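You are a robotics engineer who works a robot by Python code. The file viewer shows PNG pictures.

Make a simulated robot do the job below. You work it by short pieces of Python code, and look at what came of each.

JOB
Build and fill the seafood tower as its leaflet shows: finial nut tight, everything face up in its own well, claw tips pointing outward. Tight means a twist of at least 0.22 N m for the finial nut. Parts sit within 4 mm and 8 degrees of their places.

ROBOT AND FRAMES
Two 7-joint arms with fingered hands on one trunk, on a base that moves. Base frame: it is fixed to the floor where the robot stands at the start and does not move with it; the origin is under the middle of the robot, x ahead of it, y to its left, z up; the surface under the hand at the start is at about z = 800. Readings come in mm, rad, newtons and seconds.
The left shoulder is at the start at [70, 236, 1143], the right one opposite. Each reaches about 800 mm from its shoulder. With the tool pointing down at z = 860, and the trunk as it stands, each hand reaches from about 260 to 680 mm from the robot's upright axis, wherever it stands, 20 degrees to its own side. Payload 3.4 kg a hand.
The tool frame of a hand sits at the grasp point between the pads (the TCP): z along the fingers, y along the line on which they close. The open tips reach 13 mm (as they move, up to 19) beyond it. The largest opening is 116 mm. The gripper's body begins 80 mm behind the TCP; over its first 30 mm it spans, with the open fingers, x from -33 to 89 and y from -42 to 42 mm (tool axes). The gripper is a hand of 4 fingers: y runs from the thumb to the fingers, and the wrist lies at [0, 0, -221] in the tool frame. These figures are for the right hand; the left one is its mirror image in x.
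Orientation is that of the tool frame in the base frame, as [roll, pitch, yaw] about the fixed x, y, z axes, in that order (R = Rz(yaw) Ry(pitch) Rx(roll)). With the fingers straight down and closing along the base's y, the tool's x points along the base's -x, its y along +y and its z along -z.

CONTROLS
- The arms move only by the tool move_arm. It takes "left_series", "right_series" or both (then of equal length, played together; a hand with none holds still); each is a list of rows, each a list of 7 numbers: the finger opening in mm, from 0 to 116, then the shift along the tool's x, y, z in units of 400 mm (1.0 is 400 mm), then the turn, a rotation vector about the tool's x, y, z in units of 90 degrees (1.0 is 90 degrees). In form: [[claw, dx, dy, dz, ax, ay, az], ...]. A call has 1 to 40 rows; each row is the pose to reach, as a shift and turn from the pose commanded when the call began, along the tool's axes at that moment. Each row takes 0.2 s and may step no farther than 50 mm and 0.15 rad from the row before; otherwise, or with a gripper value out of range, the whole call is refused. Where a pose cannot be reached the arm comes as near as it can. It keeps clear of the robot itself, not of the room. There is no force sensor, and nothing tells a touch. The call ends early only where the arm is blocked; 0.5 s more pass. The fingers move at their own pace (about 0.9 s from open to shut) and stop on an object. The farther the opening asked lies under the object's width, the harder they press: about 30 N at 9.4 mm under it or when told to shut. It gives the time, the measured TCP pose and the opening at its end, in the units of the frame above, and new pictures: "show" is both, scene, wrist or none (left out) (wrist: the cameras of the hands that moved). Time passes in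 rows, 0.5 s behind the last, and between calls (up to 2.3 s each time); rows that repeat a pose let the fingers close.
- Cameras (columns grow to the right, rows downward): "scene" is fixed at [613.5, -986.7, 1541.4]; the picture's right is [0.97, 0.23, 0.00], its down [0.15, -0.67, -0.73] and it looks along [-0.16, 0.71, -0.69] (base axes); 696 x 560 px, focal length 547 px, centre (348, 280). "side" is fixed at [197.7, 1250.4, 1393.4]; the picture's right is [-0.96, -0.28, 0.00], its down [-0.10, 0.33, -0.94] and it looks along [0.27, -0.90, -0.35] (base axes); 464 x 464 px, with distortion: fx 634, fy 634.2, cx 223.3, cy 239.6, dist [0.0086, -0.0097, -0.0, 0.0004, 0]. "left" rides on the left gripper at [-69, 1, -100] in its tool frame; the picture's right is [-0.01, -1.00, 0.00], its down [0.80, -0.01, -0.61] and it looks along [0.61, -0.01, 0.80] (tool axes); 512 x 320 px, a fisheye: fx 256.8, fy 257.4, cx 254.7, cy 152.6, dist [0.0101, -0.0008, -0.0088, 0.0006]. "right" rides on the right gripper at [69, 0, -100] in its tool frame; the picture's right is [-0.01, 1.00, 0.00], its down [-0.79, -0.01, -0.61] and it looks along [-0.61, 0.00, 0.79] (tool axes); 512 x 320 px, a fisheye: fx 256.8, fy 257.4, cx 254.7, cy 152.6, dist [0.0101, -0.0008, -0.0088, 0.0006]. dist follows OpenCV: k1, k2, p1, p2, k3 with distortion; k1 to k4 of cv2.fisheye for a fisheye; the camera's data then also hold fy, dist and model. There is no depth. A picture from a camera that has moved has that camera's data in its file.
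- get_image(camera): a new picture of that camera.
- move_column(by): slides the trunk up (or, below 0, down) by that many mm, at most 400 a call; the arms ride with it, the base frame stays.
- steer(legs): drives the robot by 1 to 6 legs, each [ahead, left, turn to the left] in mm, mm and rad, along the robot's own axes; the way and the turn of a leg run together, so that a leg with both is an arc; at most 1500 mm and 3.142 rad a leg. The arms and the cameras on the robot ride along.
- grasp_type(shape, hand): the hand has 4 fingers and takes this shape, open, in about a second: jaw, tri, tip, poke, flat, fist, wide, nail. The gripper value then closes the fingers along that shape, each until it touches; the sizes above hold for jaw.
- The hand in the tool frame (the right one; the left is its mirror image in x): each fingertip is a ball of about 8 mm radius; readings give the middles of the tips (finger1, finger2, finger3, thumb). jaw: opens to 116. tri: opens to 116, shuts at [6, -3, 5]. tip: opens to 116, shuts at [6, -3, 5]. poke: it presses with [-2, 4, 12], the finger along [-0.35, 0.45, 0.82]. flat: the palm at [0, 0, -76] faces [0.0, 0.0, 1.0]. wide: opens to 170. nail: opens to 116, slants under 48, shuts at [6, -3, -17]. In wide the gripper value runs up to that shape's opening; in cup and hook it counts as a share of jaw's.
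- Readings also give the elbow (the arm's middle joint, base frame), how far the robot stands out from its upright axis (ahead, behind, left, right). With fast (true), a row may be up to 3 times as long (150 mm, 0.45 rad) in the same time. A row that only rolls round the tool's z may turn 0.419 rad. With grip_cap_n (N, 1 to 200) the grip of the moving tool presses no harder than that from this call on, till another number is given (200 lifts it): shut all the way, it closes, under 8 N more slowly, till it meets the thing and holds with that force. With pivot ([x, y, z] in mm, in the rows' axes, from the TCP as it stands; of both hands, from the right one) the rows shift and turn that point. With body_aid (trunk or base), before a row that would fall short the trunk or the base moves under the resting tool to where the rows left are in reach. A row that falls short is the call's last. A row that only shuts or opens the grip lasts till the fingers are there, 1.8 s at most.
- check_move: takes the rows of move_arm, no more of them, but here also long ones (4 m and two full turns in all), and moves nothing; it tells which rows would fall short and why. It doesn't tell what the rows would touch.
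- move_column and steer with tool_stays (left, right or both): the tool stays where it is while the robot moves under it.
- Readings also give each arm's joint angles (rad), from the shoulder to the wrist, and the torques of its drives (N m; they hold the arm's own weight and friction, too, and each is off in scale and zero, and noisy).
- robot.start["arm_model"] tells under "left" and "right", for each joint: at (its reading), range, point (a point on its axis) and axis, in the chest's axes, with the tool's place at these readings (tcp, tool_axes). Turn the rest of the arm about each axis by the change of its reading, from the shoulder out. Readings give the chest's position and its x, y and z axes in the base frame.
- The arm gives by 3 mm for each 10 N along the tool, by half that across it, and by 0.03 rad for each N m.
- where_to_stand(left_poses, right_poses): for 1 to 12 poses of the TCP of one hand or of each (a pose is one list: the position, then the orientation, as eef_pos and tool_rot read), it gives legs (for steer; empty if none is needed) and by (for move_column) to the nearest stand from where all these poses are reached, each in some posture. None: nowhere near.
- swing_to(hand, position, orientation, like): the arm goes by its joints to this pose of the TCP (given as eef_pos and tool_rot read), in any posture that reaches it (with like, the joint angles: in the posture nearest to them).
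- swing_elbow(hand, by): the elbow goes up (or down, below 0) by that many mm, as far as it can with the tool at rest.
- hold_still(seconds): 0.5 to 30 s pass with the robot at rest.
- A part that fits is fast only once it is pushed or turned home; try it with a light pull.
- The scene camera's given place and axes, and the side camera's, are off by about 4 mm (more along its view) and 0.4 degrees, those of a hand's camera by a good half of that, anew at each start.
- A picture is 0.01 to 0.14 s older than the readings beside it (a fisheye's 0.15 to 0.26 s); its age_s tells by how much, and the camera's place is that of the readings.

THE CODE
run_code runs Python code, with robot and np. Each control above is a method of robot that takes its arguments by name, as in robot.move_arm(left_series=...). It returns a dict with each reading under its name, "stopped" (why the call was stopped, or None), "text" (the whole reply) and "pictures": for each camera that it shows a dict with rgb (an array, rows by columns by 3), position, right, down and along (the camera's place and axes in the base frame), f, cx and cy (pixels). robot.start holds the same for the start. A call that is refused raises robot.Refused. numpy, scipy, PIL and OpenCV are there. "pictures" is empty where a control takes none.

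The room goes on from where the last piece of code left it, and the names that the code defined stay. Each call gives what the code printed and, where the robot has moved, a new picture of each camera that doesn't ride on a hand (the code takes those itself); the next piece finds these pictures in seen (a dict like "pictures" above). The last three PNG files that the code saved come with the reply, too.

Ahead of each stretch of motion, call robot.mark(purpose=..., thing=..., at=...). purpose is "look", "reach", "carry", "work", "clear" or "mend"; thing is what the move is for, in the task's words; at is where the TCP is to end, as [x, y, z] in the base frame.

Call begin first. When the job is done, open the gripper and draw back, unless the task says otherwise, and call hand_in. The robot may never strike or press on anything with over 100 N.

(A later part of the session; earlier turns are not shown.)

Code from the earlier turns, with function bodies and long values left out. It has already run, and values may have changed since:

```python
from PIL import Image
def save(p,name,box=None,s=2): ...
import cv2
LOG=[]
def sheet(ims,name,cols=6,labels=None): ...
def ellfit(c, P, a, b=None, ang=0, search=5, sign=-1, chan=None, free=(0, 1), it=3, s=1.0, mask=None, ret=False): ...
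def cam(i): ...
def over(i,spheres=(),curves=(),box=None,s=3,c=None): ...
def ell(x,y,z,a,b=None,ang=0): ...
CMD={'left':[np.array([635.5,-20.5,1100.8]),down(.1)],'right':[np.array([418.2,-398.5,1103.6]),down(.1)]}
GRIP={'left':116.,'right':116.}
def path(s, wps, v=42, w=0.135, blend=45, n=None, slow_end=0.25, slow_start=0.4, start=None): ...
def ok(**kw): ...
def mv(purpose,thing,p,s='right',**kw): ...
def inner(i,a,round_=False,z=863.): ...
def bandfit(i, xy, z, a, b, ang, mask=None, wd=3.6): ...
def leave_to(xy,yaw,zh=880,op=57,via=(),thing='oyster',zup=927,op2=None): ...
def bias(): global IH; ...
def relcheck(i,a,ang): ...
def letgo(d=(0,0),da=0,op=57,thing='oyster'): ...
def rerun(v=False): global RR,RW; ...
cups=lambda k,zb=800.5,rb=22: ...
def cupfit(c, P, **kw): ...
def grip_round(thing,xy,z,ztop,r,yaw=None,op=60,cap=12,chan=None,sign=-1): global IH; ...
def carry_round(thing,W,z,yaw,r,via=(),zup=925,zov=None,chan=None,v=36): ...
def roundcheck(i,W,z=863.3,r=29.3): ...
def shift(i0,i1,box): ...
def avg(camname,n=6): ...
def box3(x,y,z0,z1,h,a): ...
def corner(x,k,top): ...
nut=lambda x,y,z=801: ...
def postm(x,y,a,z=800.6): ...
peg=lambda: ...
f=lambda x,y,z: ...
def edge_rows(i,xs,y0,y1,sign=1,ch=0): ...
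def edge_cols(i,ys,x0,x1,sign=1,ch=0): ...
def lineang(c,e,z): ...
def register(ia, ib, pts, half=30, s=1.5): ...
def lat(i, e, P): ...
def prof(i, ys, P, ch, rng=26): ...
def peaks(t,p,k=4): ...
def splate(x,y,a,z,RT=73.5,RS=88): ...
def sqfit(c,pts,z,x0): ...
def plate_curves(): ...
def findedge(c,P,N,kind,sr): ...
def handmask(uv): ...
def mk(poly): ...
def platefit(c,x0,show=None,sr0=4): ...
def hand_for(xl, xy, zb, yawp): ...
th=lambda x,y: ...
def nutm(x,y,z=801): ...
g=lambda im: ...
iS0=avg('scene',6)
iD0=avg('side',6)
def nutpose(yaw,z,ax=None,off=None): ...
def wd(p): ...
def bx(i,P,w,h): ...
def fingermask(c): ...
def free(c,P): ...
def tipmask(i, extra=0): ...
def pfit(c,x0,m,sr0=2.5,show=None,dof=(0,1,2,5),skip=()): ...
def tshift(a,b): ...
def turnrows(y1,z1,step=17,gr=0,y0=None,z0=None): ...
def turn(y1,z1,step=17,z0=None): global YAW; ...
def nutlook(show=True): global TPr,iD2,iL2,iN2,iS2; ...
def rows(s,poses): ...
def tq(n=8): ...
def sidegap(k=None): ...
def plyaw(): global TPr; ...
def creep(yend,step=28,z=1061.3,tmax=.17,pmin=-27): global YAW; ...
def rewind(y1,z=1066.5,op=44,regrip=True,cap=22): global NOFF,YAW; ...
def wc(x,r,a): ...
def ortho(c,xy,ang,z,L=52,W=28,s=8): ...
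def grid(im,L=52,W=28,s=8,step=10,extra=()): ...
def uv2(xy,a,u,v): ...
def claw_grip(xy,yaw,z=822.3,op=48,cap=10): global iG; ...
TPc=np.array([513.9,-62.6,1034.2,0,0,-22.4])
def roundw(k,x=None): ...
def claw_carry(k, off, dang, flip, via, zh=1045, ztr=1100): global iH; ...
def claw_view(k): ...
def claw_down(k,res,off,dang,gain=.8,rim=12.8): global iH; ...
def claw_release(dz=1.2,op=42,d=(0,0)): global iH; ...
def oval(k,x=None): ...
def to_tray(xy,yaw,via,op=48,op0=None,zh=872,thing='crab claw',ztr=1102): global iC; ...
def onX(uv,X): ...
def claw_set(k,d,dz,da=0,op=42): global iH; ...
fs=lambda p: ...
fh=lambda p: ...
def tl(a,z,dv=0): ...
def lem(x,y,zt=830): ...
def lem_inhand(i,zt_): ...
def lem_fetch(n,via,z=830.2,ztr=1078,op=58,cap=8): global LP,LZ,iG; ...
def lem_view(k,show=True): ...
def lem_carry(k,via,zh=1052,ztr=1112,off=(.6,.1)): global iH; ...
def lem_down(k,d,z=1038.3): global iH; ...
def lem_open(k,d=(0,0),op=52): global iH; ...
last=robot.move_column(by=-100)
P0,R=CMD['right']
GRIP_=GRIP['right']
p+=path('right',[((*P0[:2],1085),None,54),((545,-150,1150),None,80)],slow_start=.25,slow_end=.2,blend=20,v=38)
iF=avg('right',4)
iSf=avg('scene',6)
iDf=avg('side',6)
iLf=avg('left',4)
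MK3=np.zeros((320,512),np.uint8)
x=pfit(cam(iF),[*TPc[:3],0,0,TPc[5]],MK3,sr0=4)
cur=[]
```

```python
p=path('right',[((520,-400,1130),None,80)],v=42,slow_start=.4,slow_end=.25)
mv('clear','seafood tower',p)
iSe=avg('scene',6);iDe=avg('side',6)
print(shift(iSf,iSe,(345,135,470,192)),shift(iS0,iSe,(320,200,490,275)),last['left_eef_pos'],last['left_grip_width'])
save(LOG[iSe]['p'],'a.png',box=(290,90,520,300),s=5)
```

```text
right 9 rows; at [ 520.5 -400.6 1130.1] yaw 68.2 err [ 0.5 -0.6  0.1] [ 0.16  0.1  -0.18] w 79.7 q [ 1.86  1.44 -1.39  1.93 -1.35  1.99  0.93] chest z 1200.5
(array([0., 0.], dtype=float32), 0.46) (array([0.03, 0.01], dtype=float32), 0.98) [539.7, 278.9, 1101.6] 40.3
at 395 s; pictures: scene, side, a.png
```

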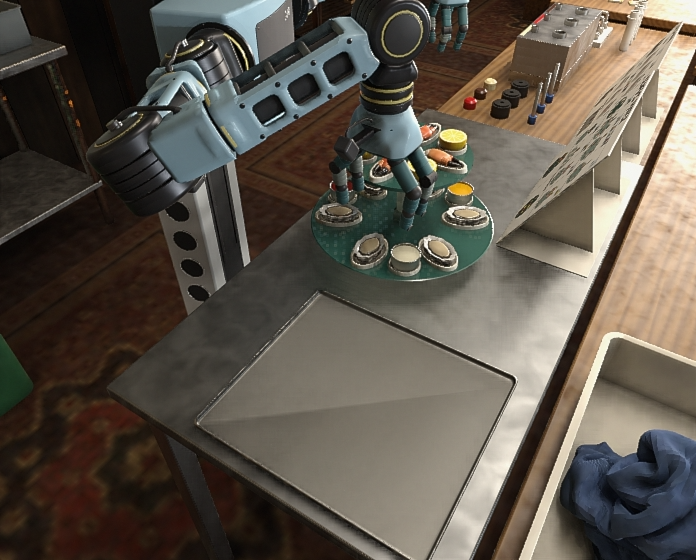

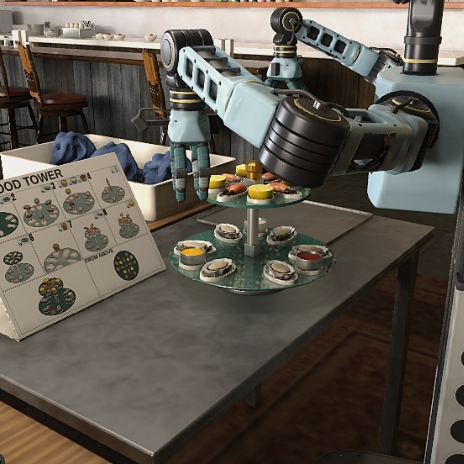

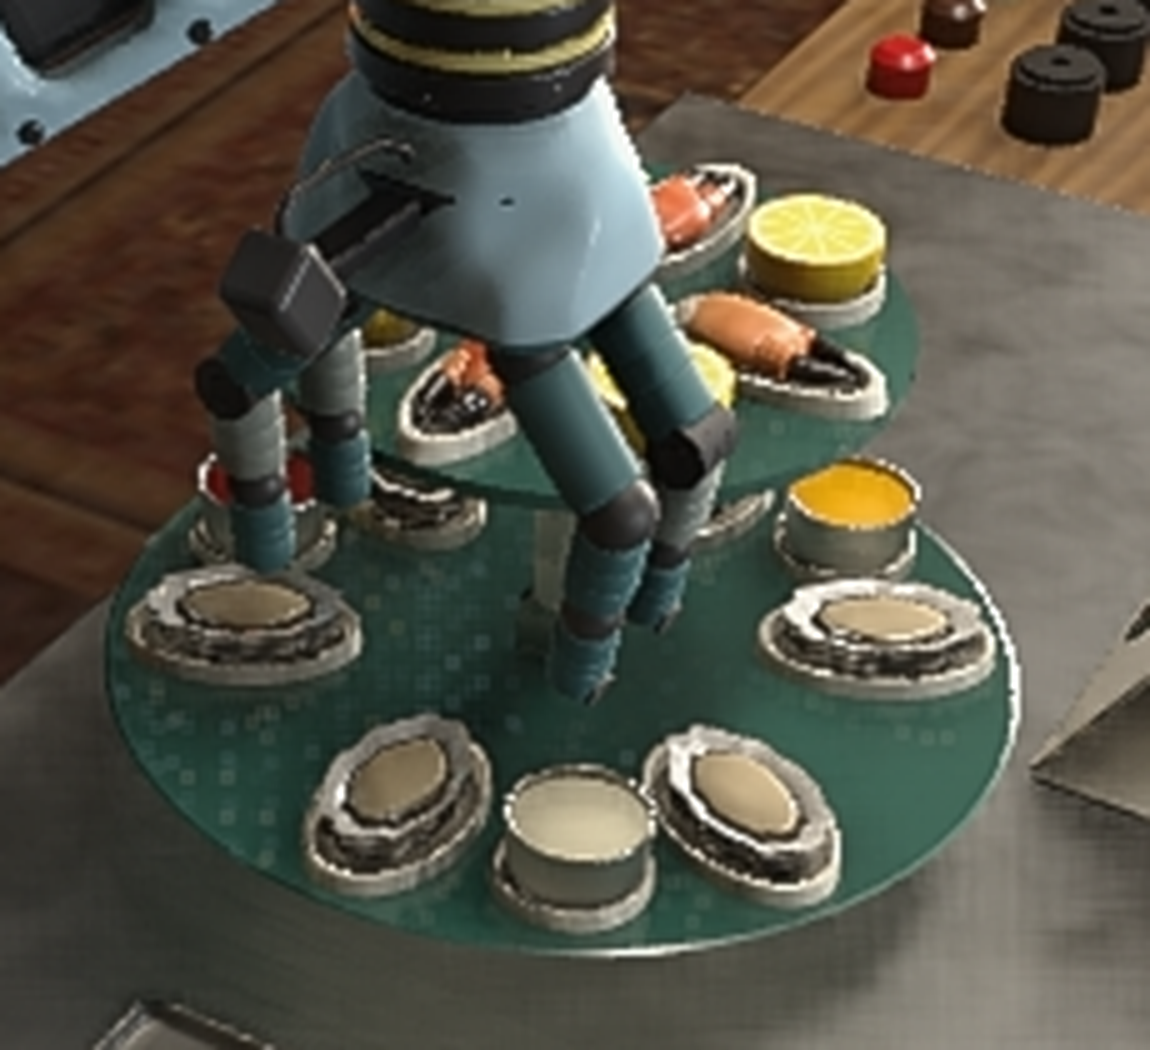

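Request:
hand_in()

```text
Handed in.
```

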